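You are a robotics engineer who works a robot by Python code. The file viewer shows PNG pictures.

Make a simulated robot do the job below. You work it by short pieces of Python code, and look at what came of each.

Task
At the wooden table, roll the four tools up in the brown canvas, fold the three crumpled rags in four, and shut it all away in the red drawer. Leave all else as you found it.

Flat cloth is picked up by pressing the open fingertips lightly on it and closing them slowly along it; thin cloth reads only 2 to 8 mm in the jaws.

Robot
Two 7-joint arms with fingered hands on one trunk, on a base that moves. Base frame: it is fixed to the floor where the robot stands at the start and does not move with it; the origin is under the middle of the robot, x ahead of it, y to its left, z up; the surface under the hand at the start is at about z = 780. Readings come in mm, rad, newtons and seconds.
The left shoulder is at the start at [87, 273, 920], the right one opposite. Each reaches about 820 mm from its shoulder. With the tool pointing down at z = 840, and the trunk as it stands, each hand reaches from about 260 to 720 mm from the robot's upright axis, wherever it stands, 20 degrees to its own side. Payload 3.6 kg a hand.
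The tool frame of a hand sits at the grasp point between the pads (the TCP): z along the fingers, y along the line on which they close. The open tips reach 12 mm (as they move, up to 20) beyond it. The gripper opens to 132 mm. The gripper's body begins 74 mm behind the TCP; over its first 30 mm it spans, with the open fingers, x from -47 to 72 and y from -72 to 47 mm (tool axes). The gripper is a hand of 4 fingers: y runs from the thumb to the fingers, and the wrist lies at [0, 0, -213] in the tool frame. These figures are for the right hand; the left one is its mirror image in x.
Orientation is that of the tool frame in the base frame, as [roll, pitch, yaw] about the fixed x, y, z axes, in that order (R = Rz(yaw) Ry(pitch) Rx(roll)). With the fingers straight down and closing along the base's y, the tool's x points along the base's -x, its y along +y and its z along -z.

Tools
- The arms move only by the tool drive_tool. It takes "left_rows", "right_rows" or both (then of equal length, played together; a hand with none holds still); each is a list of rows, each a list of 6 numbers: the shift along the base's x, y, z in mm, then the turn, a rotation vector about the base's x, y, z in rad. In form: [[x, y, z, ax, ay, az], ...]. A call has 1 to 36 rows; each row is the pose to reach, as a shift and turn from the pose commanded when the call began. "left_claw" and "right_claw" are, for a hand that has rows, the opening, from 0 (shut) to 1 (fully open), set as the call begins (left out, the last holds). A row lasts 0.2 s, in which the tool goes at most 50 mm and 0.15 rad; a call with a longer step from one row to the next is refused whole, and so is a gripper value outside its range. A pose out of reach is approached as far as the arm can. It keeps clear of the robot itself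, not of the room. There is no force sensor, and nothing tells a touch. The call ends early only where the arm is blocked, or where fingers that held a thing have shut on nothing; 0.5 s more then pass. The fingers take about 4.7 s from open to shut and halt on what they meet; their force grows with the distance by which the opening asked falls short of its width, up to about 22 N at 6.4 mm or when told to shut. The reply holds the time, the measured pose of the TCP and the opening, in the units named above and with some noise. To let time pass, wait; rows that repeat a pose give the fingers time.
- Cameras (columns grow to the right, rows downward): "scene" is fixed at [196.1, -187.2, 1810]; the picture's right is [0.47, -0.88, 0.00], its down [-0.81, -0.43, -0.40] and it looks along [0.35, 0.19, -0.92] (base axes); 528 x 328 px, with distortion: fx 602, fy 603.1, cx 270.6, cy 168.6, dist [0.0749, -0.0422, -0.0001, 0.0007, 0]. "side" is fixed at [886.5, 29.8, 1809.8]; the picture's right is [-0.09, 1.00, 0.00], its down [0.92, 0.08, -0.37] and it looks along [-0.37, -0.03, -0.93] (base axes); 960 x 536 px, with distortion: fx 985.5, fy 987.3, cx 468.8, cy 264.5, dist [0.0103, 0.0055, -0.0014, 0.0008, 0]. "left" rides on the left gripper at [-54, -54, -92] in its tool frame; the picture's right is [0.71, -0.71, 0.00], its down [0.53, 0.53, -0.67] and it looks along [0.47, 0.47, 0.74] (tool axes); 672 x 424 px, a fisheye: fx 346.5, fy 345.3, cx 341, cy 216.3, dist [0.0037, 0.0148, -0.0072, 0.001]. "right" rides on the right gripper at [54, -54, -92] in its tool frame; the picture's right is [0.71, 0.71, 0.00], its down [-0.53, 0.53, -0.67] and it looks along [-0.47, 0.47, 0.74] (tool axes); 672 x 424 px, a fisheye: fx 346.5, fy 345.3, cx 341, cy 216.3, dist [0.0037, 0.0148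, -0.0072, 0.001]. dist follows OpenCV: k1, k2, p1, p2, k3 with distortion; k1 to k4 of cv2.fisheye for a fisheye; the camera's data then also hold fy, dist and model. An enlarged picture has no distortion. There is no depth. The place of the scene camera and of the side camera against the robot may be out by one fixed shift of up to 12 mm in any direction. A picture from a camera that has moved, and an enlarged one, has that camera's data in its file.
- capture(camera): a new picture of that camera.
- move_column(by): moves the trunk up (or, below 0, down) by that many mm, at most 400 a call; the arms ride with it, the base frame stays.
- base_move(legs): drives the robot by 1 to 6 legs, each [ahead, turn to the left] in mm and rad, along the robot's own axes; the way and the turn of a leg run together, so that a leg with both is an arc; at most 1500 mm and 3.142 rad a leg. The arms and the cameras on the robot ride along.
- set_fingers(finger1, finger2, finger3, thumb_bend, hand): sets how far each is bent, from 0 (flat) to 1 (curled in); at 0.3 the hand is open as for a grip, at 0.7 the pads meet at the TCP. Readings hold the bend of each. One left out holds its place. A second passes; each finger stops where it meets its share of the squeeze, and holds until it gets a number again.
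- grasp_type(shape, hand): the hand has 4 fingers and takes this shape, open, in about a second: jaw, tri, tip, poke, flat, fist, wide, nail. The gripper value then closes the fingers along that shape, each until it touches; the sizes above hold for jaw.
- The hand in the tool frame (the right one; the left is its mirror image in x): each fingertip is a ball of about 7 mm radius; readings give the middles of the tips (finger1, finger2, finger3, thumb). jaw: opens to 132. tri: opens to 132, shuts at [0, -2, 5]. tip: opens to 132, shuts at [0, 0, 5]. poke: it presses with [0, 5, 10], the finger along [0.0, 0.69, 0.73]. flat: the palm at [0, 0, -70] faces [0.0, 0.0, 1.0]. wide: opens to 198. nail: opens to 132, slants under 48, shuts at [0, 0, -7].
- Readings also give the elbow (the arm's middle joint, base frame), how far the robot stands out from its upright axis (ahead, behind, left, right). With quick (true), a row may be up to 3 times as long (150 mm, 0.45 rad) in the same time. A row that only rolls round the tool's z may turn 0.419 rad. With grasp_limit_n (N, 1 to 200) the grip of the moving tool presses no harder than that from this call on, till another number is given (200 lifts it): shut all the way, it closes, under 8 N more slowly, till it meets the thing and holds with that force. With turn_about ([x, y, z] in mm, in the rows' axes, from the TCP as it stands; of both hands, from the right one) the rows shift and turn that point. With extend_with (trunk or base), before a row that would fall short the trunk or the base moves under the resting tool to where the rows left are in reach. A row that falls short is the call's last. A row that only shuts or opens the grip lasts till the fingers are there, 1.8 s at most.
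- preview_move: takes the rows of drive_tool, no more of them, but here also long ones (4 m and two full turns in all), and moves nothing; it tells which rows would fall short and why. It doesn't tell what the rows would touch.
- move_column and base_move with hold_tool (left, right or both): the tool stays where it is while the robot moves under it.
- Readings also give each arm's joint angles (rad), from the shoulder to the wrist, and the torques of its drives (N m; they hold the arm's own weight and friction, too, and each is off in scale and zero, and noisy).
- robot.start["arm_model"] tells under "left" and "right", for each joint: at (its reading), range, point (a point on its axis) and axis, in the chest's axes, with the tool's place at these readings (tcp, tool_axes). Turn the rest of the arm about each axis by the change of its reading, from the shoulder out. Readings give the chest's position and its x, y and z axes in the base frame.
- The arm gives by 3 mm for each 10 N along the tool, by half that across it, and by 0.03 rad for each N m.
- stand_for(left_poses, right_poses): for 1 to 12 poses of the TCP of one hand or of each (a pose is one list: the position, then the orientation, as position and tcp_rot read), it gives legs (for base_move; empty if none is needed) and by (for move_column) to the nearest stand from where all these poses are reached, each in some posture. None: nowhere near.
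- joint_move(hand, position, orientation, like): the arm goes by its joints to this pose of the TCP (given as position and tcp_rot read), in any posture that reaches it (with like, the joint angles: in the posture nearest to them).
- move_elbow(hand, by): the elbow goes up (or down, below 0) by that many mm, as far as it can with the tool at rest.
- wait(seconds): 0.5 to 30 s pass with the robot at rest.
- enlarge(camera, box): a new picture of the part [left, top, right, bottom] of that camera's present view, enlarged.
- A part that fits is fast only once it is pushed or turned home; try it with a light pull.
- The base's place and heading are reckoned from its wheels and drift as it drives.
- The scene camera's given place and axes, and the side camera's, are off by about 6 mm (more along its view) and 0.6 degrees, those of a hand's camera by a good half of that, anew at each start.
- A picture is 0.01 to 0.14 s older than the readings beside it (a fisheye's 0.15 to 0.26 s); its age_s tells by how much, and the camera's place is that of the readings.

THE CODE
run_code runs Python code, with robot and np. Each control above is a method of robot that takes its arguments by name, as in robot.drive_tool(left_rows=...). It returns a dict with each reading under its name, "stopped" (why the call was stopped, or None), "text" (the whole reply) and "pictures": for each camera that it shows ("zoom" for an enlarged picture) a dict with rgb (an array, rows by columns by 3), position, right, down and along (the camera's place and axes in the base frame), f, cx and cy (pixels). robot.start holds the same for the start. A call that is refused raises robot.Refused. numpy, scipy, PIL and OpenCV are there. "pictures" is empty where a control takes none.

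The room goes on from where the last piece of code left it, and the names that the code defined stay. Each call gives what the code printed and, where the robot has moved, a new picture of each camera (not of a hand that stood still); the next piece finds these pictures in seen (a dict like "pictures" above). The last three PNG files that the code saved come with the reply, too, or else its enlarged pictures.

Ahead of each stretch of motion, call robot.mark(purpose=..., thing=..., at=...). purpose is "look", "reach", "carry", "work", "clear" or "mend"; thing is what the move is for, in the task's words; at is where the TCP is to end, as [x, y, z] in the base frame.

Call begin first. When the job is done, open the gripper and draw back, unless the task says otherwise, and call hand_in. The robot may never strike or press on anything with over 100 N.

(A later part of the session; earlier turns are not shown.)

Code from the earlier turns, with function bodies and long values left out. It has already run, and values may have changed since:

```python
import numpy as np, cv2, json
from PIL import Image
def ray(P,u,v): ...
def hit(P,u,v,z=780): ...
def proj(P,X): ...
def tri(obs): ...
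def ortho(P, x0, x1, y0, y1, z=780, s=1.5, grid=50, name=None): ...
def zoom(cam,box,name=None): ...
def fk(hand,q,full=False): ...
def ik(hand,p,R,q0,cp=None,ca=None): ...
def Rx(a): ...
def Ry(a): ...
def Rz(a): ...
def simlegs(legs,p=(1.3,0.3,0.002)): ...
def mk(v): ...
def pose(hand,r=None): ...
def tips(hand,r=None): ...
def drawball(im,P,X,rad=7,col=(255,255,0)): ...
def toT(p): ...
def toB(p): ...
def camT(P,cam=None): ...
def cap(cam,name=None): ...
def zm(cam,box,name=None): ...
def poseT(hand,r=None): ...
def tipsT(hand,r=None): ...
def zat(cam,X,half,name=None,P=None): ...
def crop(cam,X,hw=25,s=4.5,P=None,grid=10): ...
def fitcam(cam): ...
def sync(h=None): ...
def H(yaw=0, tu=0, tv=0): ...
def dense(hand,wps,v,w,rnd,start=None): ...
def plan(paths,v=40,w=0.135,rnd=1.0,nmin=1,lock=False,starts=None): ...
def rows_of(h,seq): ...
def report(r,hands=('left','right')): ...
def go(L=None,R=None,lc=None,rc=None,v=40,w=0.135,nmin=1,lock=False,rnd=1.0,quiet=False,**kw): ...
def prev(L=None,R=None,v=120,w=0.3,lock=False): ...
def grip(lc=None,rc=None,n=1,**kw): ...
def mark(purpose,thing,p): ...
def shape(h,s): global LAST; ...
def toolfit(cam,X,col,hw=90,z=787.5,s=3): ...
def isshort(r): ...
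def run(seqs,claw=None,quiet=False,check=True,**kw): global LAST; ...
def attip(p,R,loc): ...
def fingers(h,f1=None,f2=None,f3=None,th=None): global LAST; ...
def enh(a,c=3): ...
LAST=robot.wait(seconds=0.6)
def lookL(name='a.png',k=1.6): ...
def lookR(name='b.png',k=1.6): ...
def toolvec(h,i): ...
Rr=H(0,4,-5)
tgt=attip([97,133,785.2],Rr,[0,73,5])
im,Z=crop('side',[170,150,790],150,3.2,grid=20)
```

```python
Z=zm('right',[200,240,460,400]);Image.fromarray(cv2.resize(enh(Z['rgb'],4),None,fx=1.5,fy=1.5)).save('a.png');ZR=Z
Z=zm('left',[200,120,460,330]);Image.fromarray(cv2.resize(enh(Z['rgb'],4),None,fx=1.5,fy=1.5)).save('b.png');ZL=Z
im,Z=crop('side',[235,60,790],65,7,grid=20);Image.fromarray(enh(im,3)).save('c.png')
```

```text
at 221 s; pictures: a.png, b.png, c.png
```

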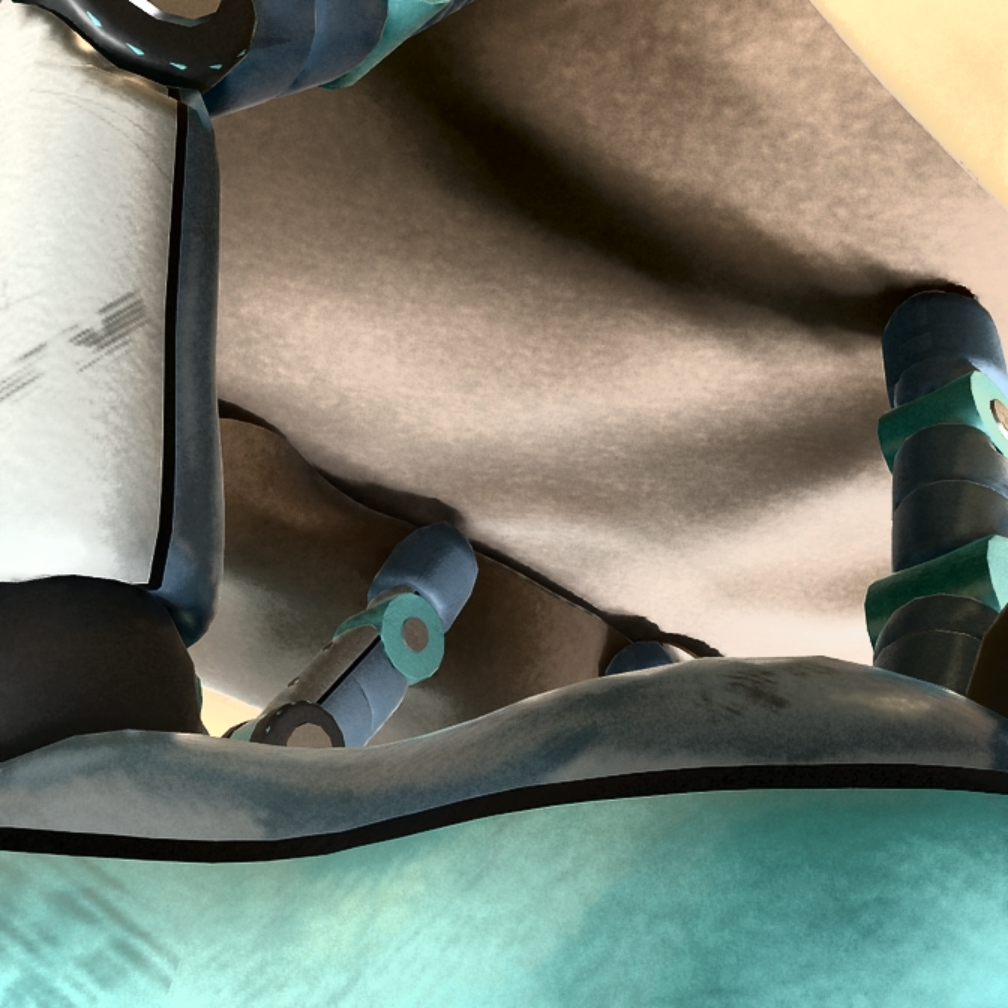

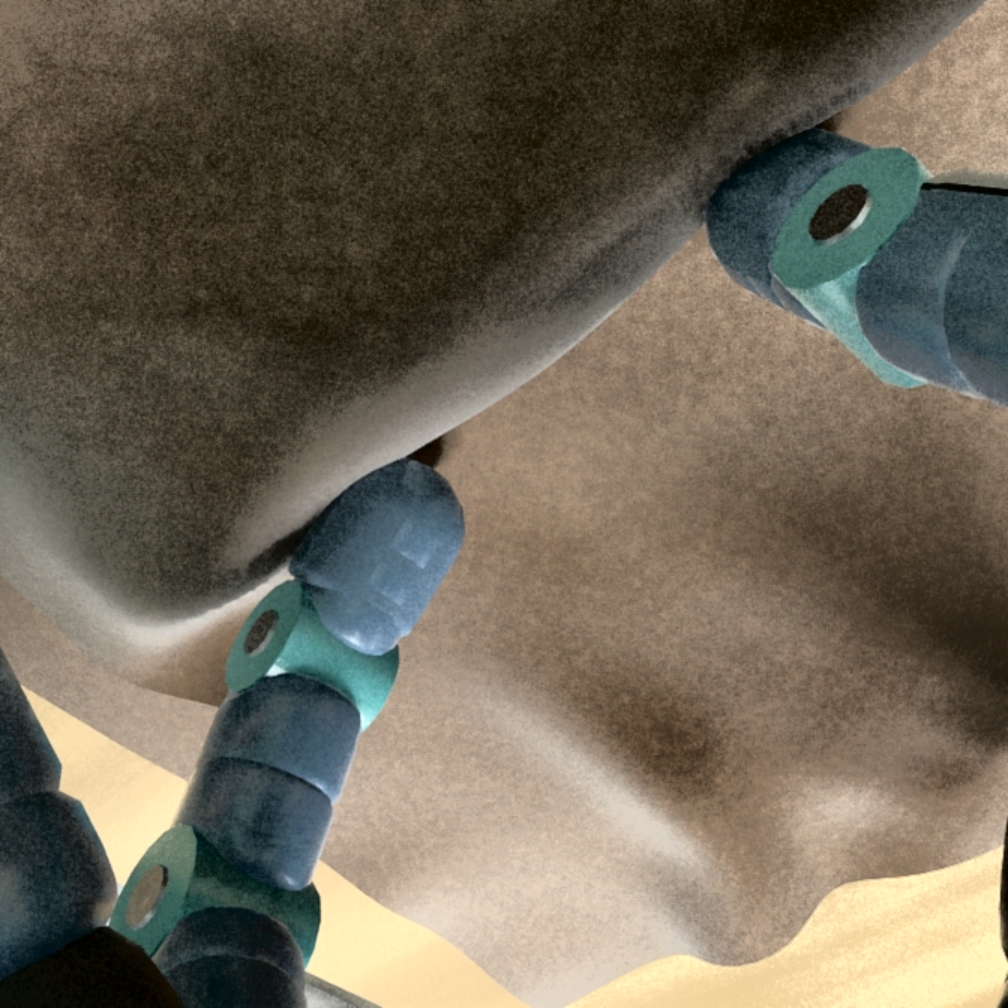

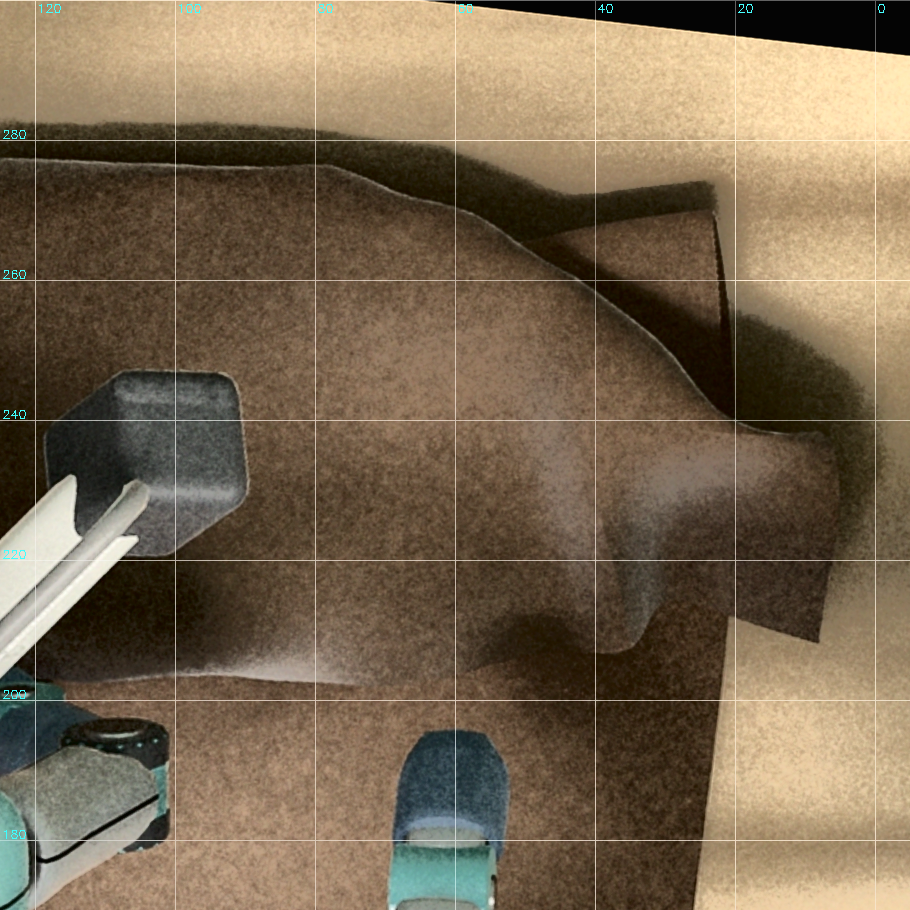

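```python
go(L=[attip([205,157,790.5],H(0,3.0),[0,0,5])+(1.5,)])
print(tipsT('left'),tipsT('right'))
PL=lookL();Z=zm('right',[200,240,460,400]);Image.fromarray(cv2.resize(enh(Z['rgb'],4),None,fx=1.5,fy=1.5)).save('b.png');im,Z=crop('side',[190,150,790],150,3.2,grid=20);Image.fromarray(enh(im,2)).save('c.png')
```

```text
left t=222.6 pos [204.2 157.4 795.9] err [-0.5  0.4  0.4] rot err [-0.2  0.   0.2] gap 84.2 fingers q [2.154, 0.841, -1.604, 1.712, -1.189, 1.375, -0.464]
[[298.75 157.23 809.13]
 [204.28 183.34 790.81]
 [104.95 157.04 802.05]
 [204.45 130.34 791.2 ]] [[ -5.61  61.88 802.41]
 [ 96.77 134.62 785.2 ]
 [192.07  61.18 812.66]
 [ 96.89  42.08 790.8 ]]
at 223 s; pictures: scene, left, side, a.png, b.png, c.png
```

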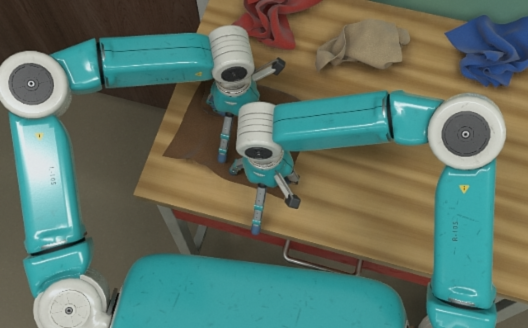

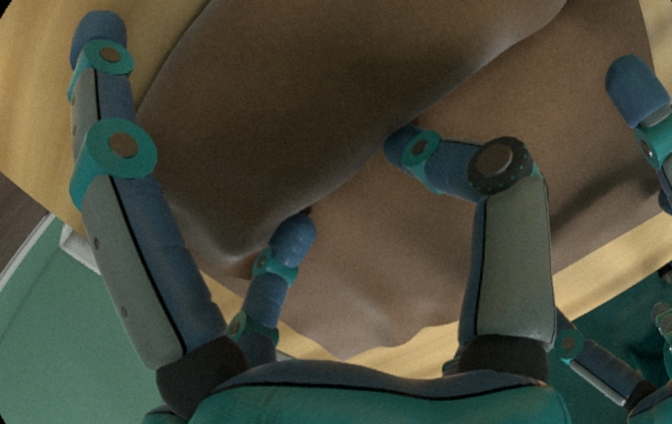

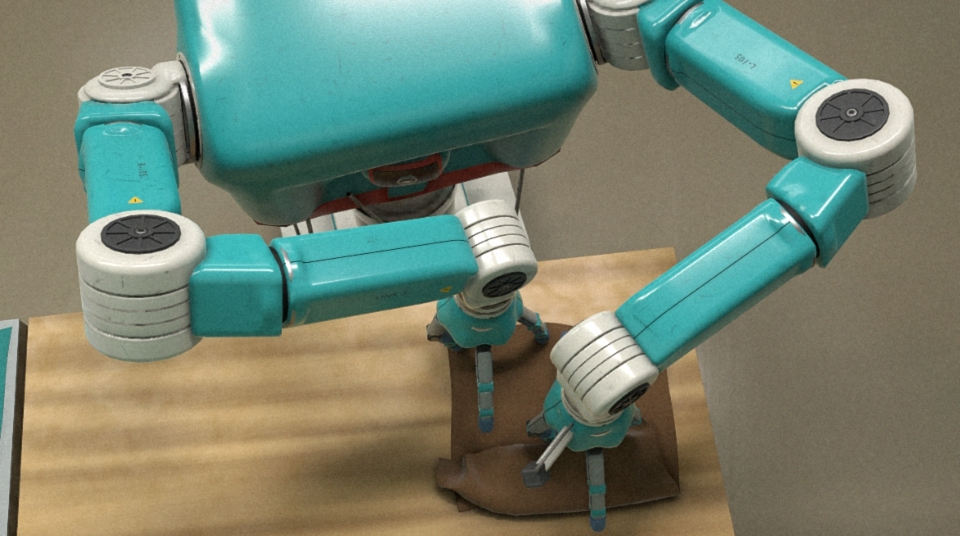

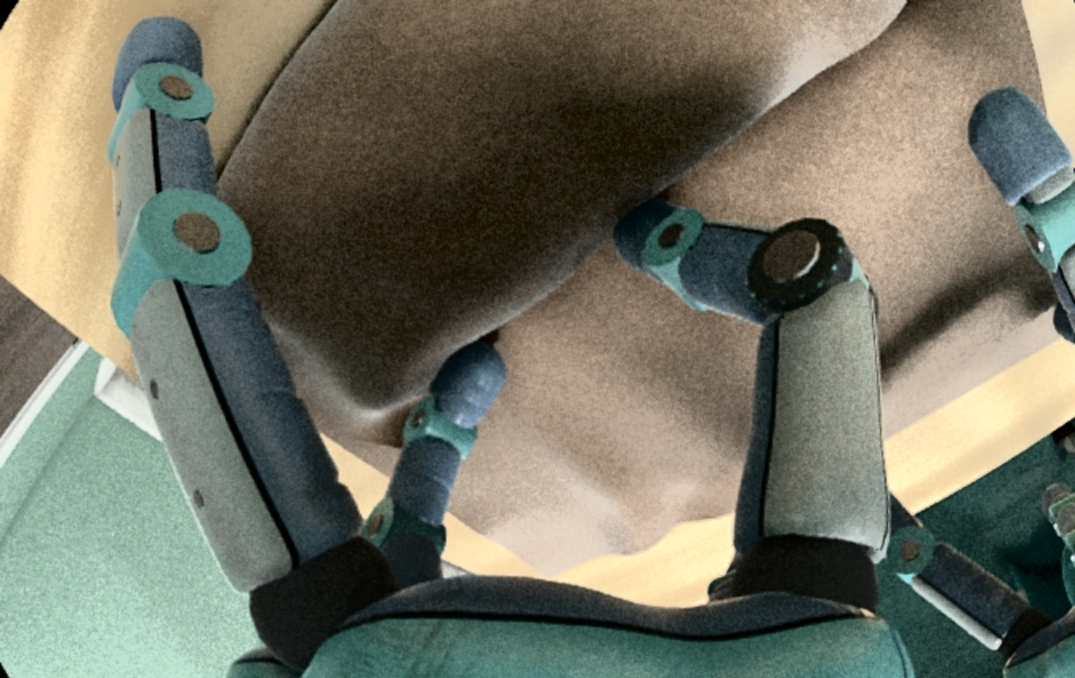

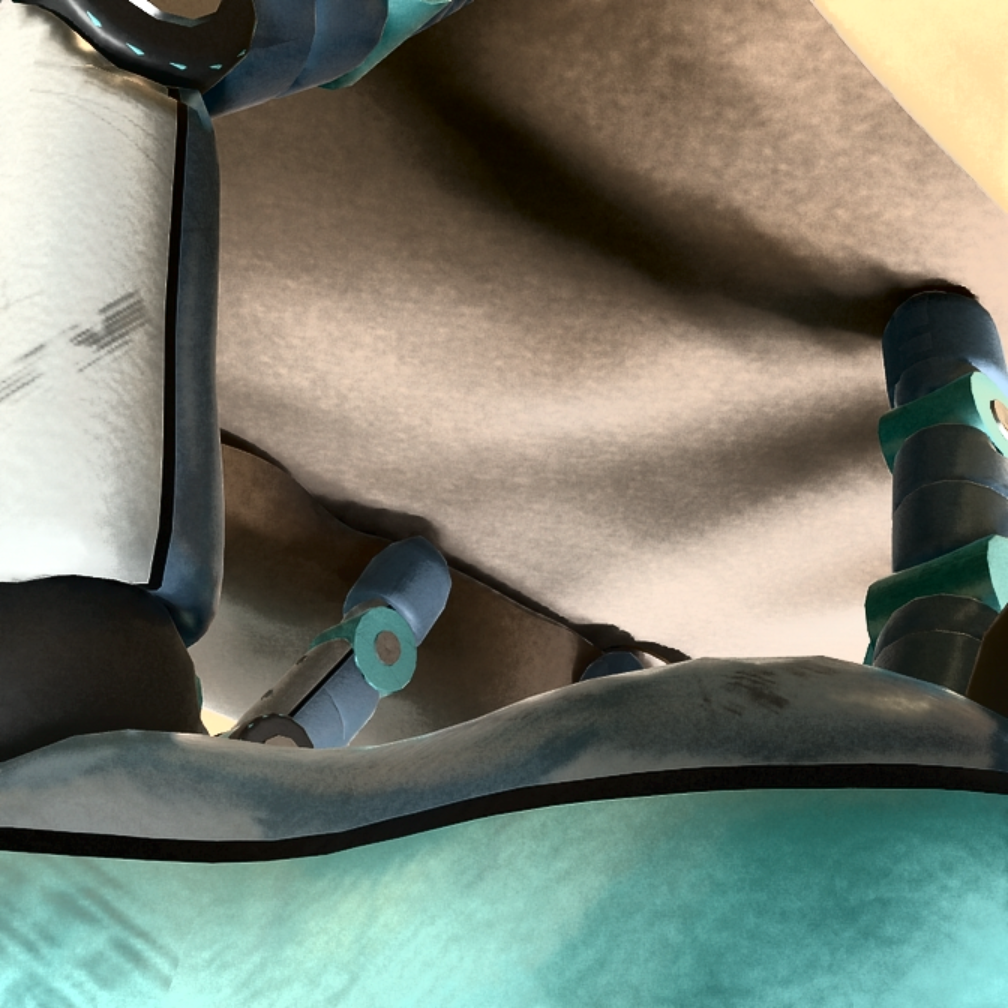

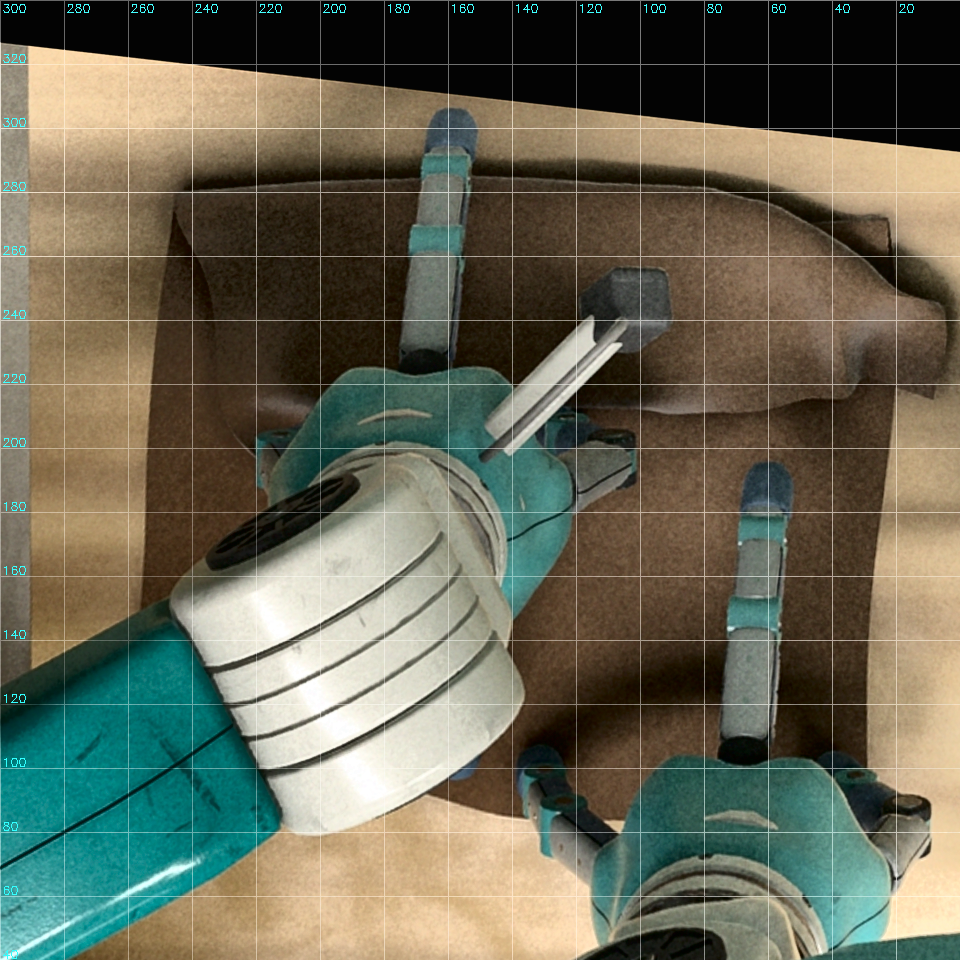

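```python
go(L=[attip([212,157,790.0],H(0,3.0),[0,0,5])+(1.5,)])
print(tipsT('left'),tipsT('right'))
PL=lookL();Z=zm('right',[200,240,460,400]);Image.fromarray(cv2.resize(enh(Z['rgb'],4),None,fx=1.5,fy=1.5)).save('b.png');im,Z=crop('side',[190,150,790],150,3.2,grid=20);Image.fromarray(enh(im,2)).save('c.png')
```

```text
left t=224.1 pos [210.4 157.6 795.5] err [-1.4  0.6  0.5] rot err [-0.2  0.   0.2] gap 84.2 fingers q [2.147, 0.831, -1.604, 1.684, -1.19, 1.379, -0.483]
[[304.93 157.47 808.73]
 [210.46 183.58 790.41]
 [111.13 157.28 801.65]
 [210.63 130.58 790.8 ]] [[ -5.42  62.57 802.3 ]
 [ 96.61 133.14 784.52]
 [192.25  61.28 812.56]
 [ 97.01  42.44 790.72]]
at 224 s; pictures: scene, left, side, a.png, b.png, c.png
```

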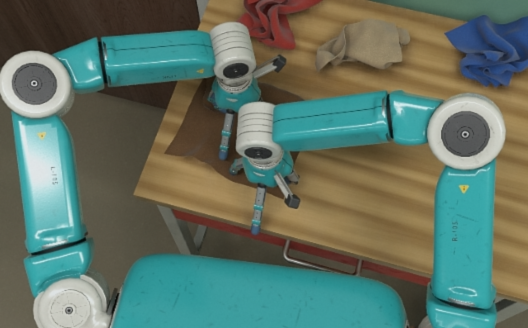

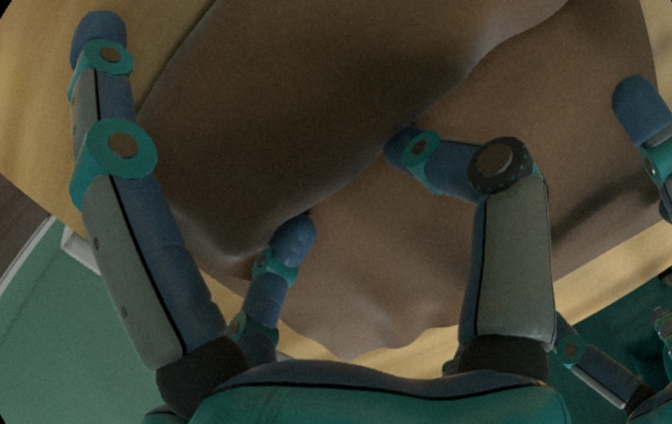

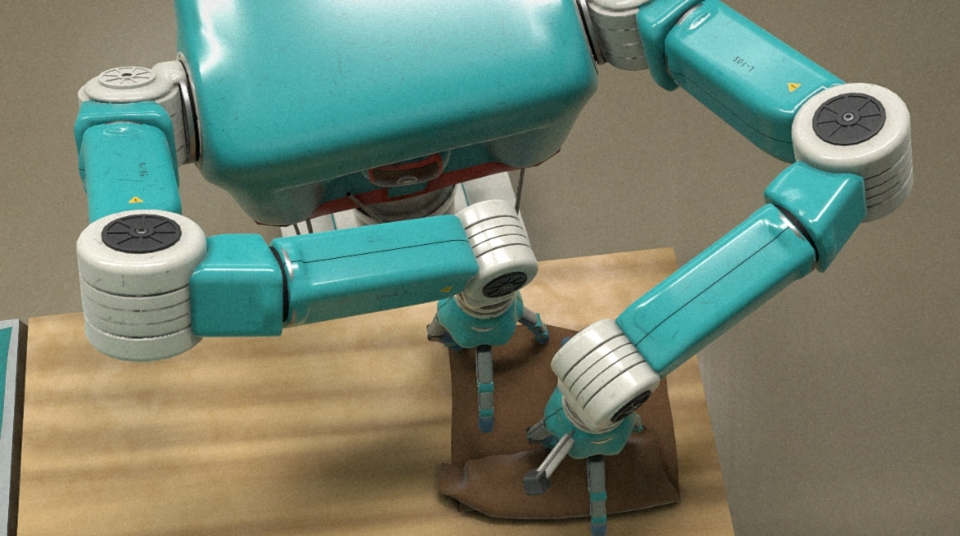

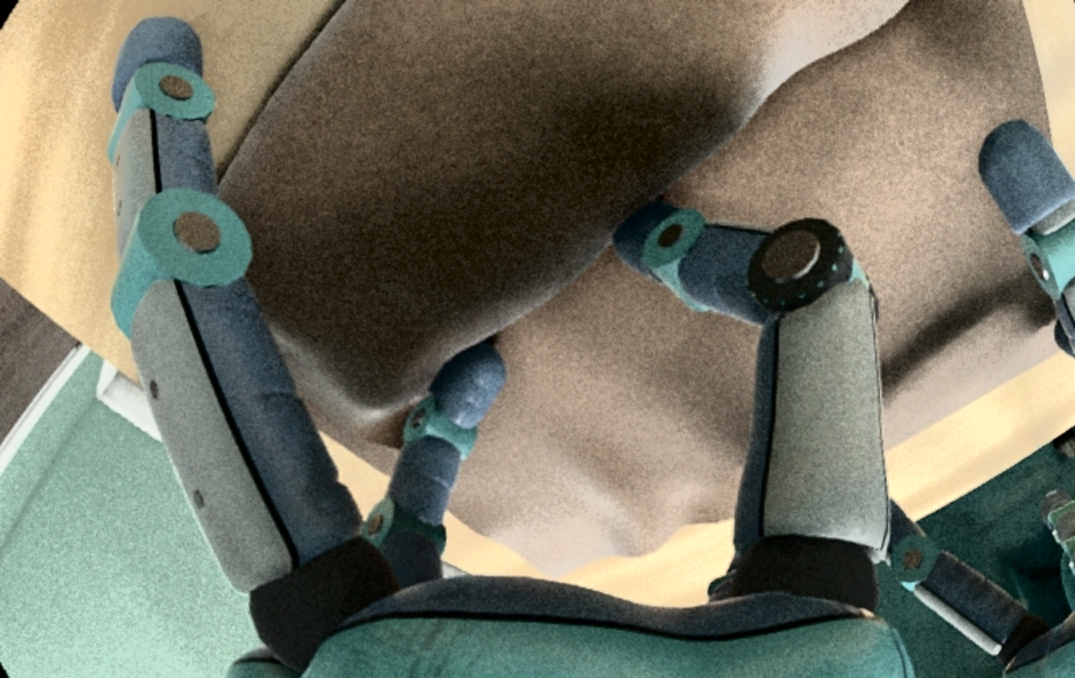

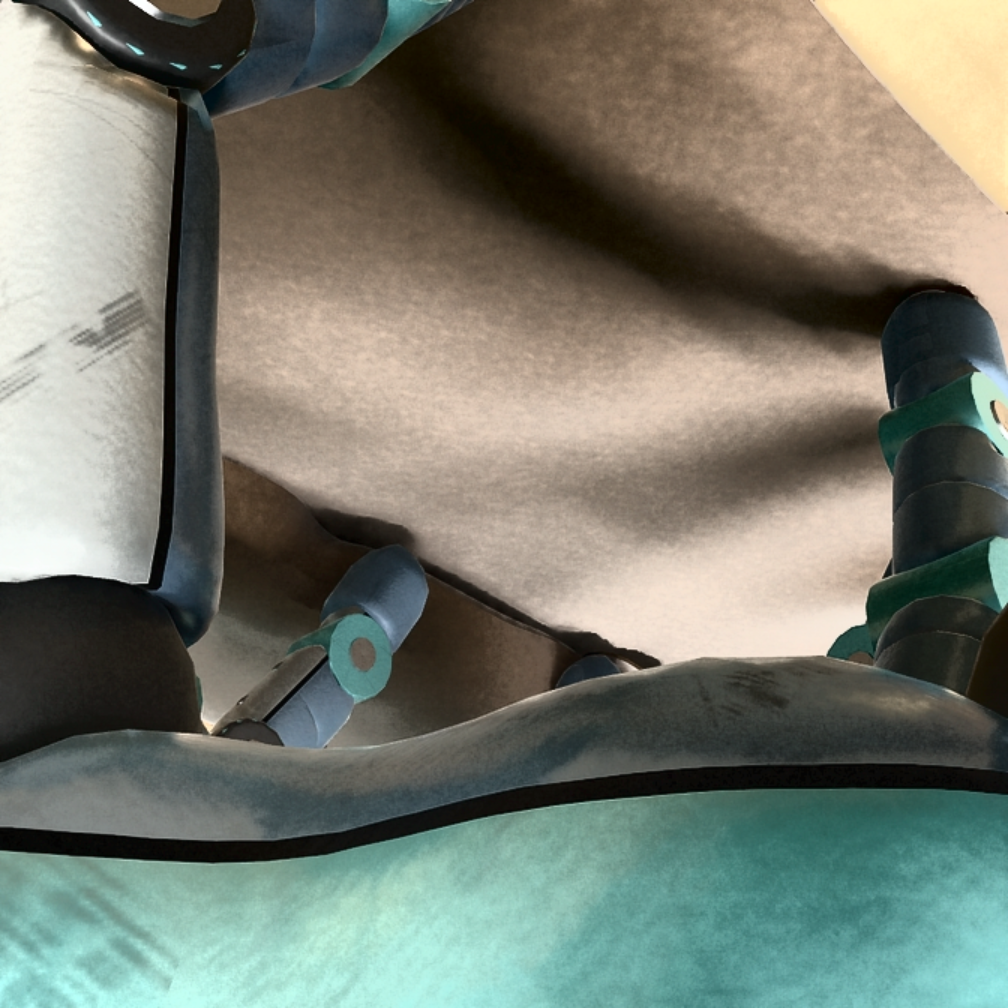

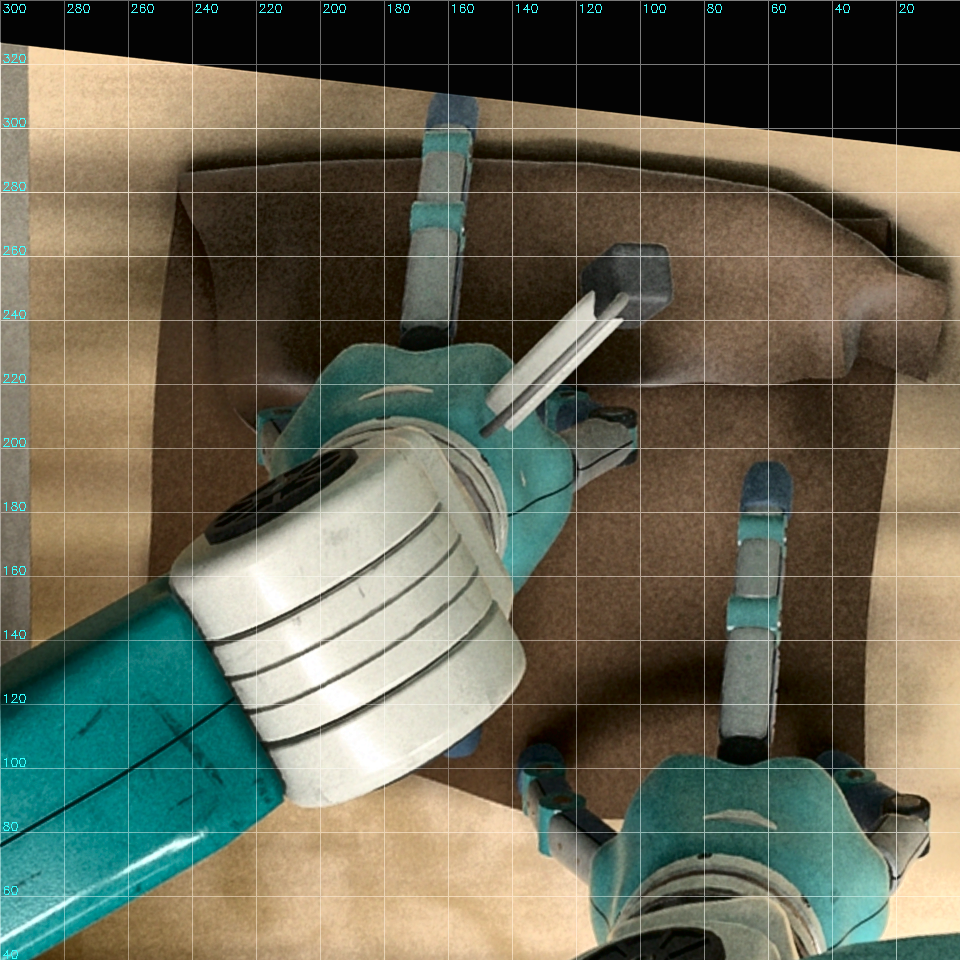

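```python
go(L=[attip([211,157,788.8],H(0,11),[0,0,5])+(3,5)])
fingers('left',0.38,None,None,None)
print(tipsT('left'),LAST['left_bend'])
l1=toolvec('left',0);print(l1)
```

```text
left t=225.6 pos [209.6 157.4 793.7] err [-0.4  0.4 -0. ] rot err [-0.3 -0.1 -0. ] gap 84.2 fingers q [2.183, 0.876, -1.639, 1.827, -1.319, 1.271, -0.368]
left t 227.0 None [0.32, 0.58, 0.0, 0.58] [[-70.0, 0.2, 3.6], [0.1, 26.0, 5.0], [98.8, 0.0, -11.3], [0.1, -27.0, 4.8]] gap 59.6 [-0.45  0.25  0.19]
[[278.97 157.48 803.93]
 [210.48 183.23 788.86]
 [110.48 157.25 785.84]
 [210.42 130.23 789.29]] [0.32, 0.58, 0.0, 0.58]
[-70.    0.2   3.6]
at 227 s; pictures: scene, left, side
```

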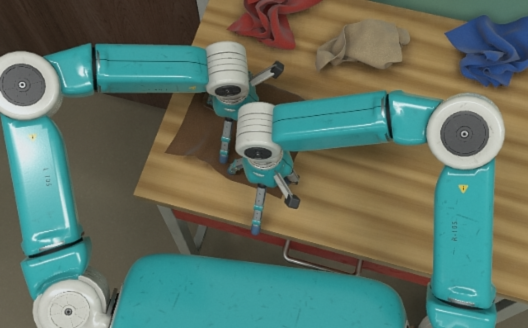

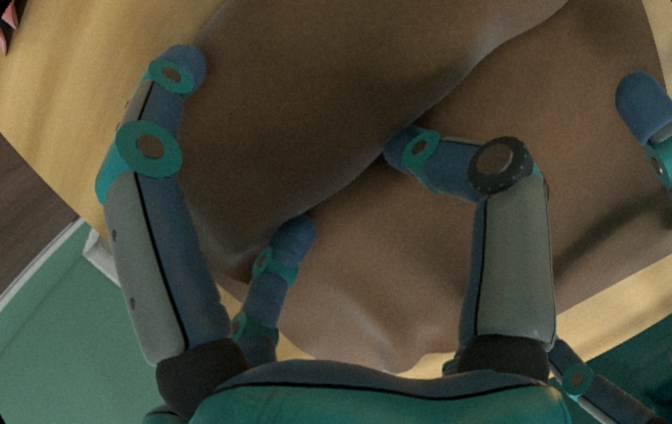

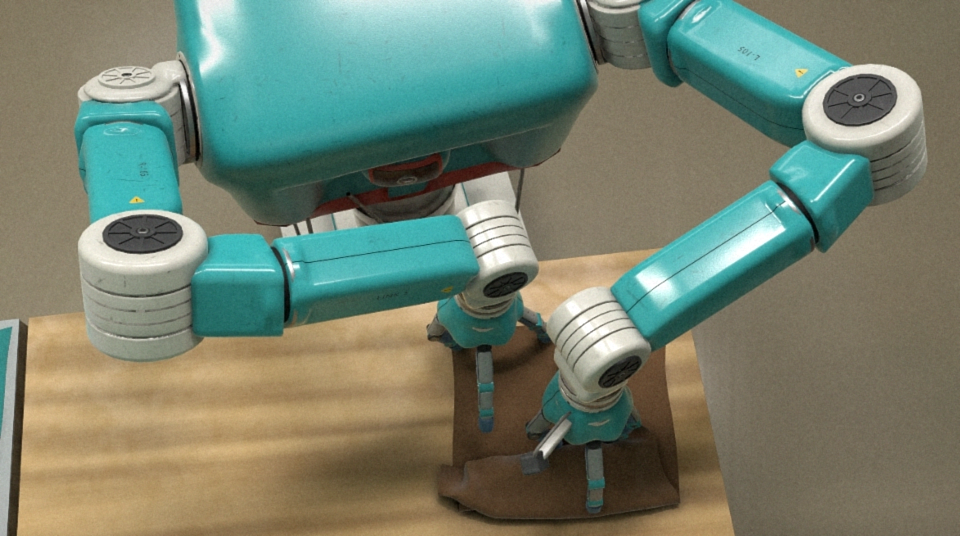

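```python
mark('work','brown canvas',[187,157,797])
go(L=[attip([273,157,803.2],H(0,9.3),l1)+(2,),attip([257,157,802.8],H(0,8),l1)+(3,)])
print(tipsT('left'),LAST['left_bend'])
PL=lookL();Z=zm('right',[200,240,460,400]);Image.fromarray(cv2.resize(enh(Z['rgb'],4),None,fx=1.5,fy=1.5)).save('b.png');im,Z=crop('side',[190,150,790],150,3.2,grid=20);Image.fromarray(enh(im,2)).save('c.png')
```

```text
left t=229.7 pos [187.  157.4 797. ] err [-0.1  0.6  0.4] rot err [ 0.2 -0.4 -0.3] gap 52.4 fingers q [2.194, 0.894, -1.623, 1.873, -1.272, 1.304, -0.349]
[[248.78 157.25 801.29]
 [187.8  183.38 792.13]
 [ 87.66 157.87 793.71]
 [187.52 130.38 792.14]] [0.37, 0.58, 0.0, 0.58]
at 230 s; pictures: scene, left, side, a.png, b.png, c.png
```

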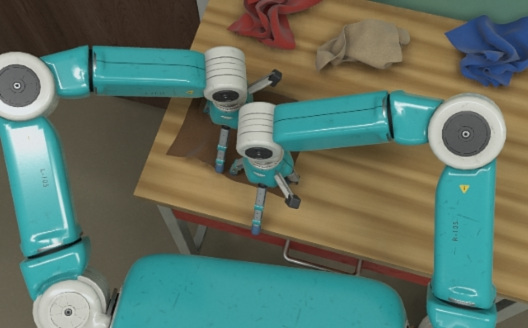

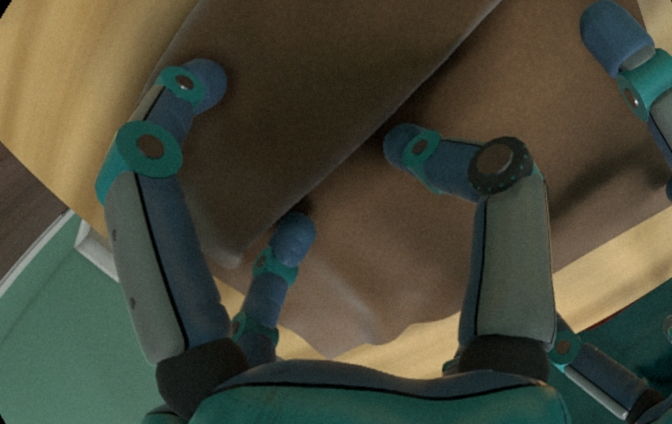

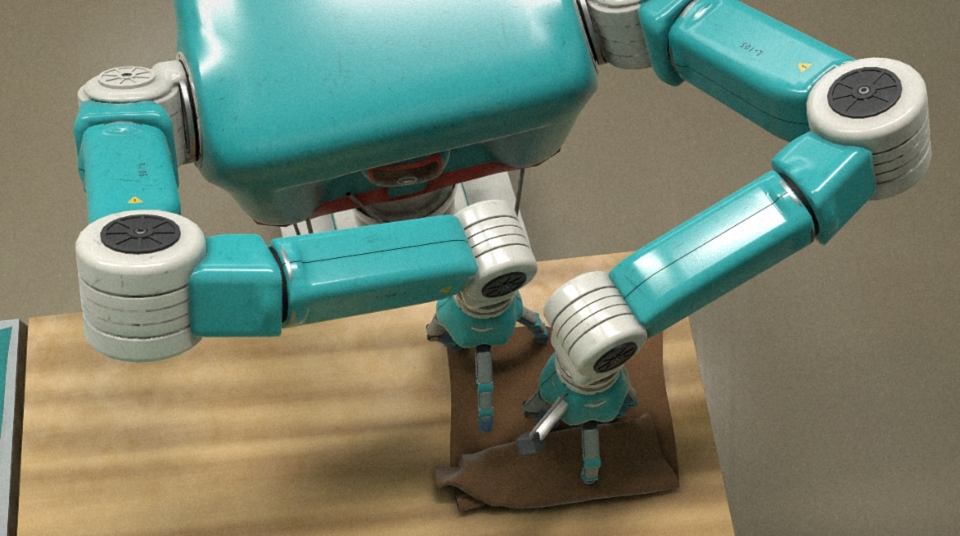

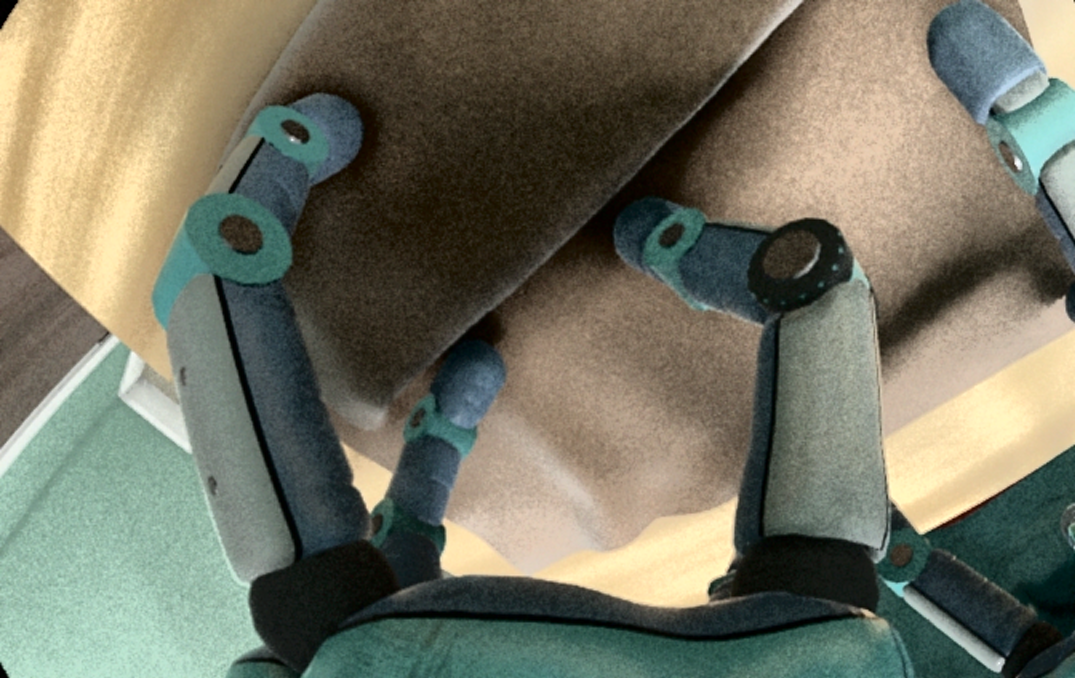

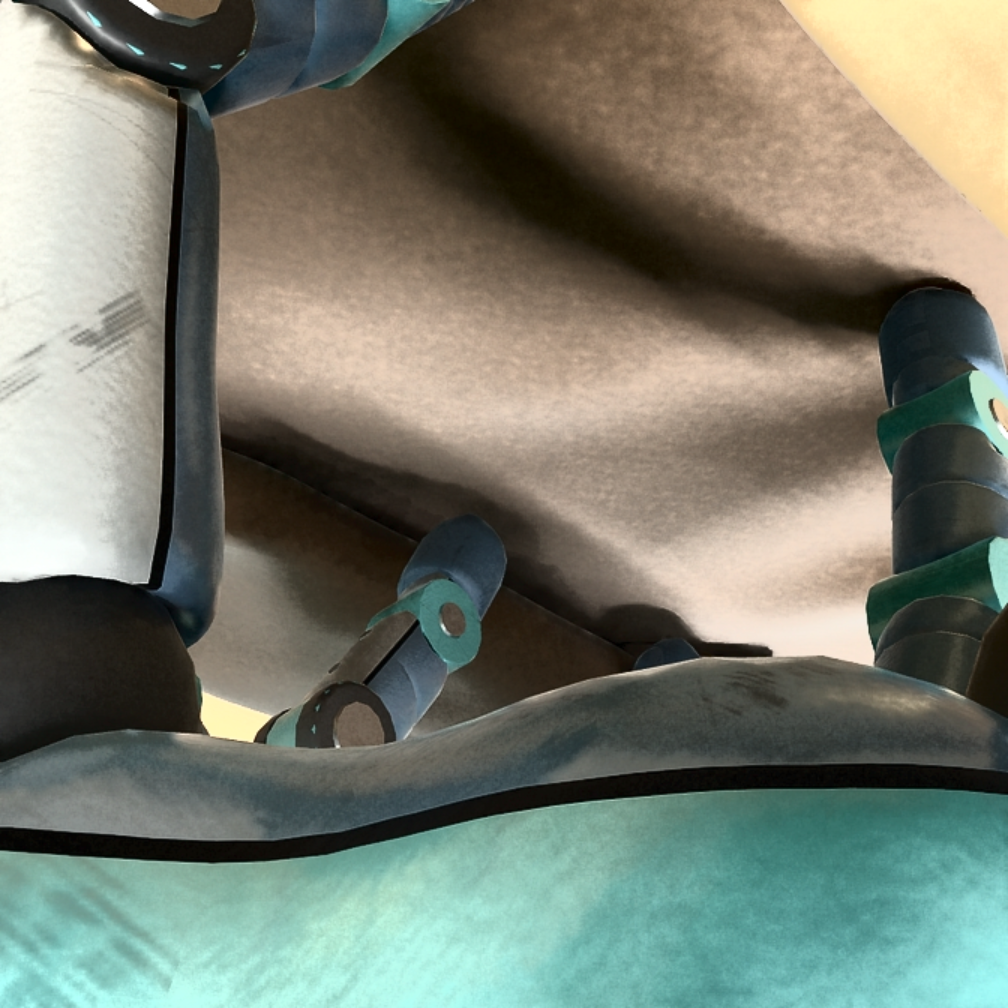

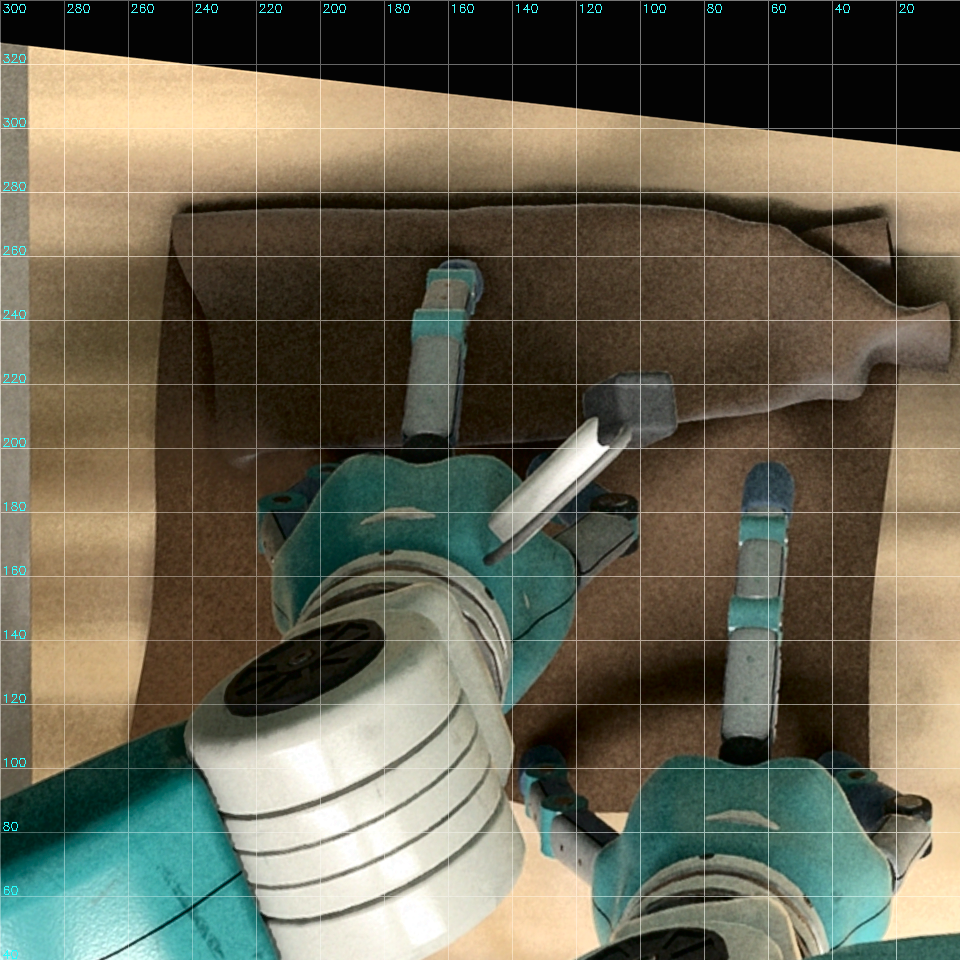

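```python
l1=toolvec('left',0);print(l1)
go(L=[attip([222,157,802.5],H(0,4),l1)+(4,)],R=[((96,60,803),Rr,4),((102,40,822),H(0,2,0),10)])
fingers('right',None,0.62,None,0.62)
print(tipsT('left'),LAST['left_bend'])
PL=lookL();PR=lookR();im,Z=crop('side',[190,150,790],150,3.2,grid=20);Image.fromarray(enh(im,2)).save('c.png')
```

```text
[-61.7   0.2   4.8]
left t=231.6 pos [159.7 157.9 803.2] err [-0.4  1.1  0.2] rot err [-0.1 -0.2 -0.3] gap 51.4 fingers q [2.201, 0.918, -1.597, 1.916, -1.192, 1.344, -0.342]
right t=231.6 pos [101.4  40.4 821.7] err [-0.6  0.4 -0.3] rot err [ 0.1 -0.   0.1] gap 89.6 fingers q [2.391, 0.665, -1.604, 1.892, 2.126, -1.281, 0.173]
right t 232.9 None [0.0, 0.52, 0.05, 0.62] [[101.2, 0.5, -14.4], [0.0, 35.0, 10.1], [-96.7, -0.8, -10.3], [-0.5, -20.1, 5.7]] gap 89.8 [-0.4  -0.14 -0.7 ]
[[221.38 158.7  802.58]
 [160.27 183.83 798.16]
 [ 60.51 158.39 807.26]
 [159.97 130.83 798.45]] [0.37, 0.58, 0.0, 0.58]
at 233 s; pictures: scene, right, left, side, a.png, b.png, c.png
```

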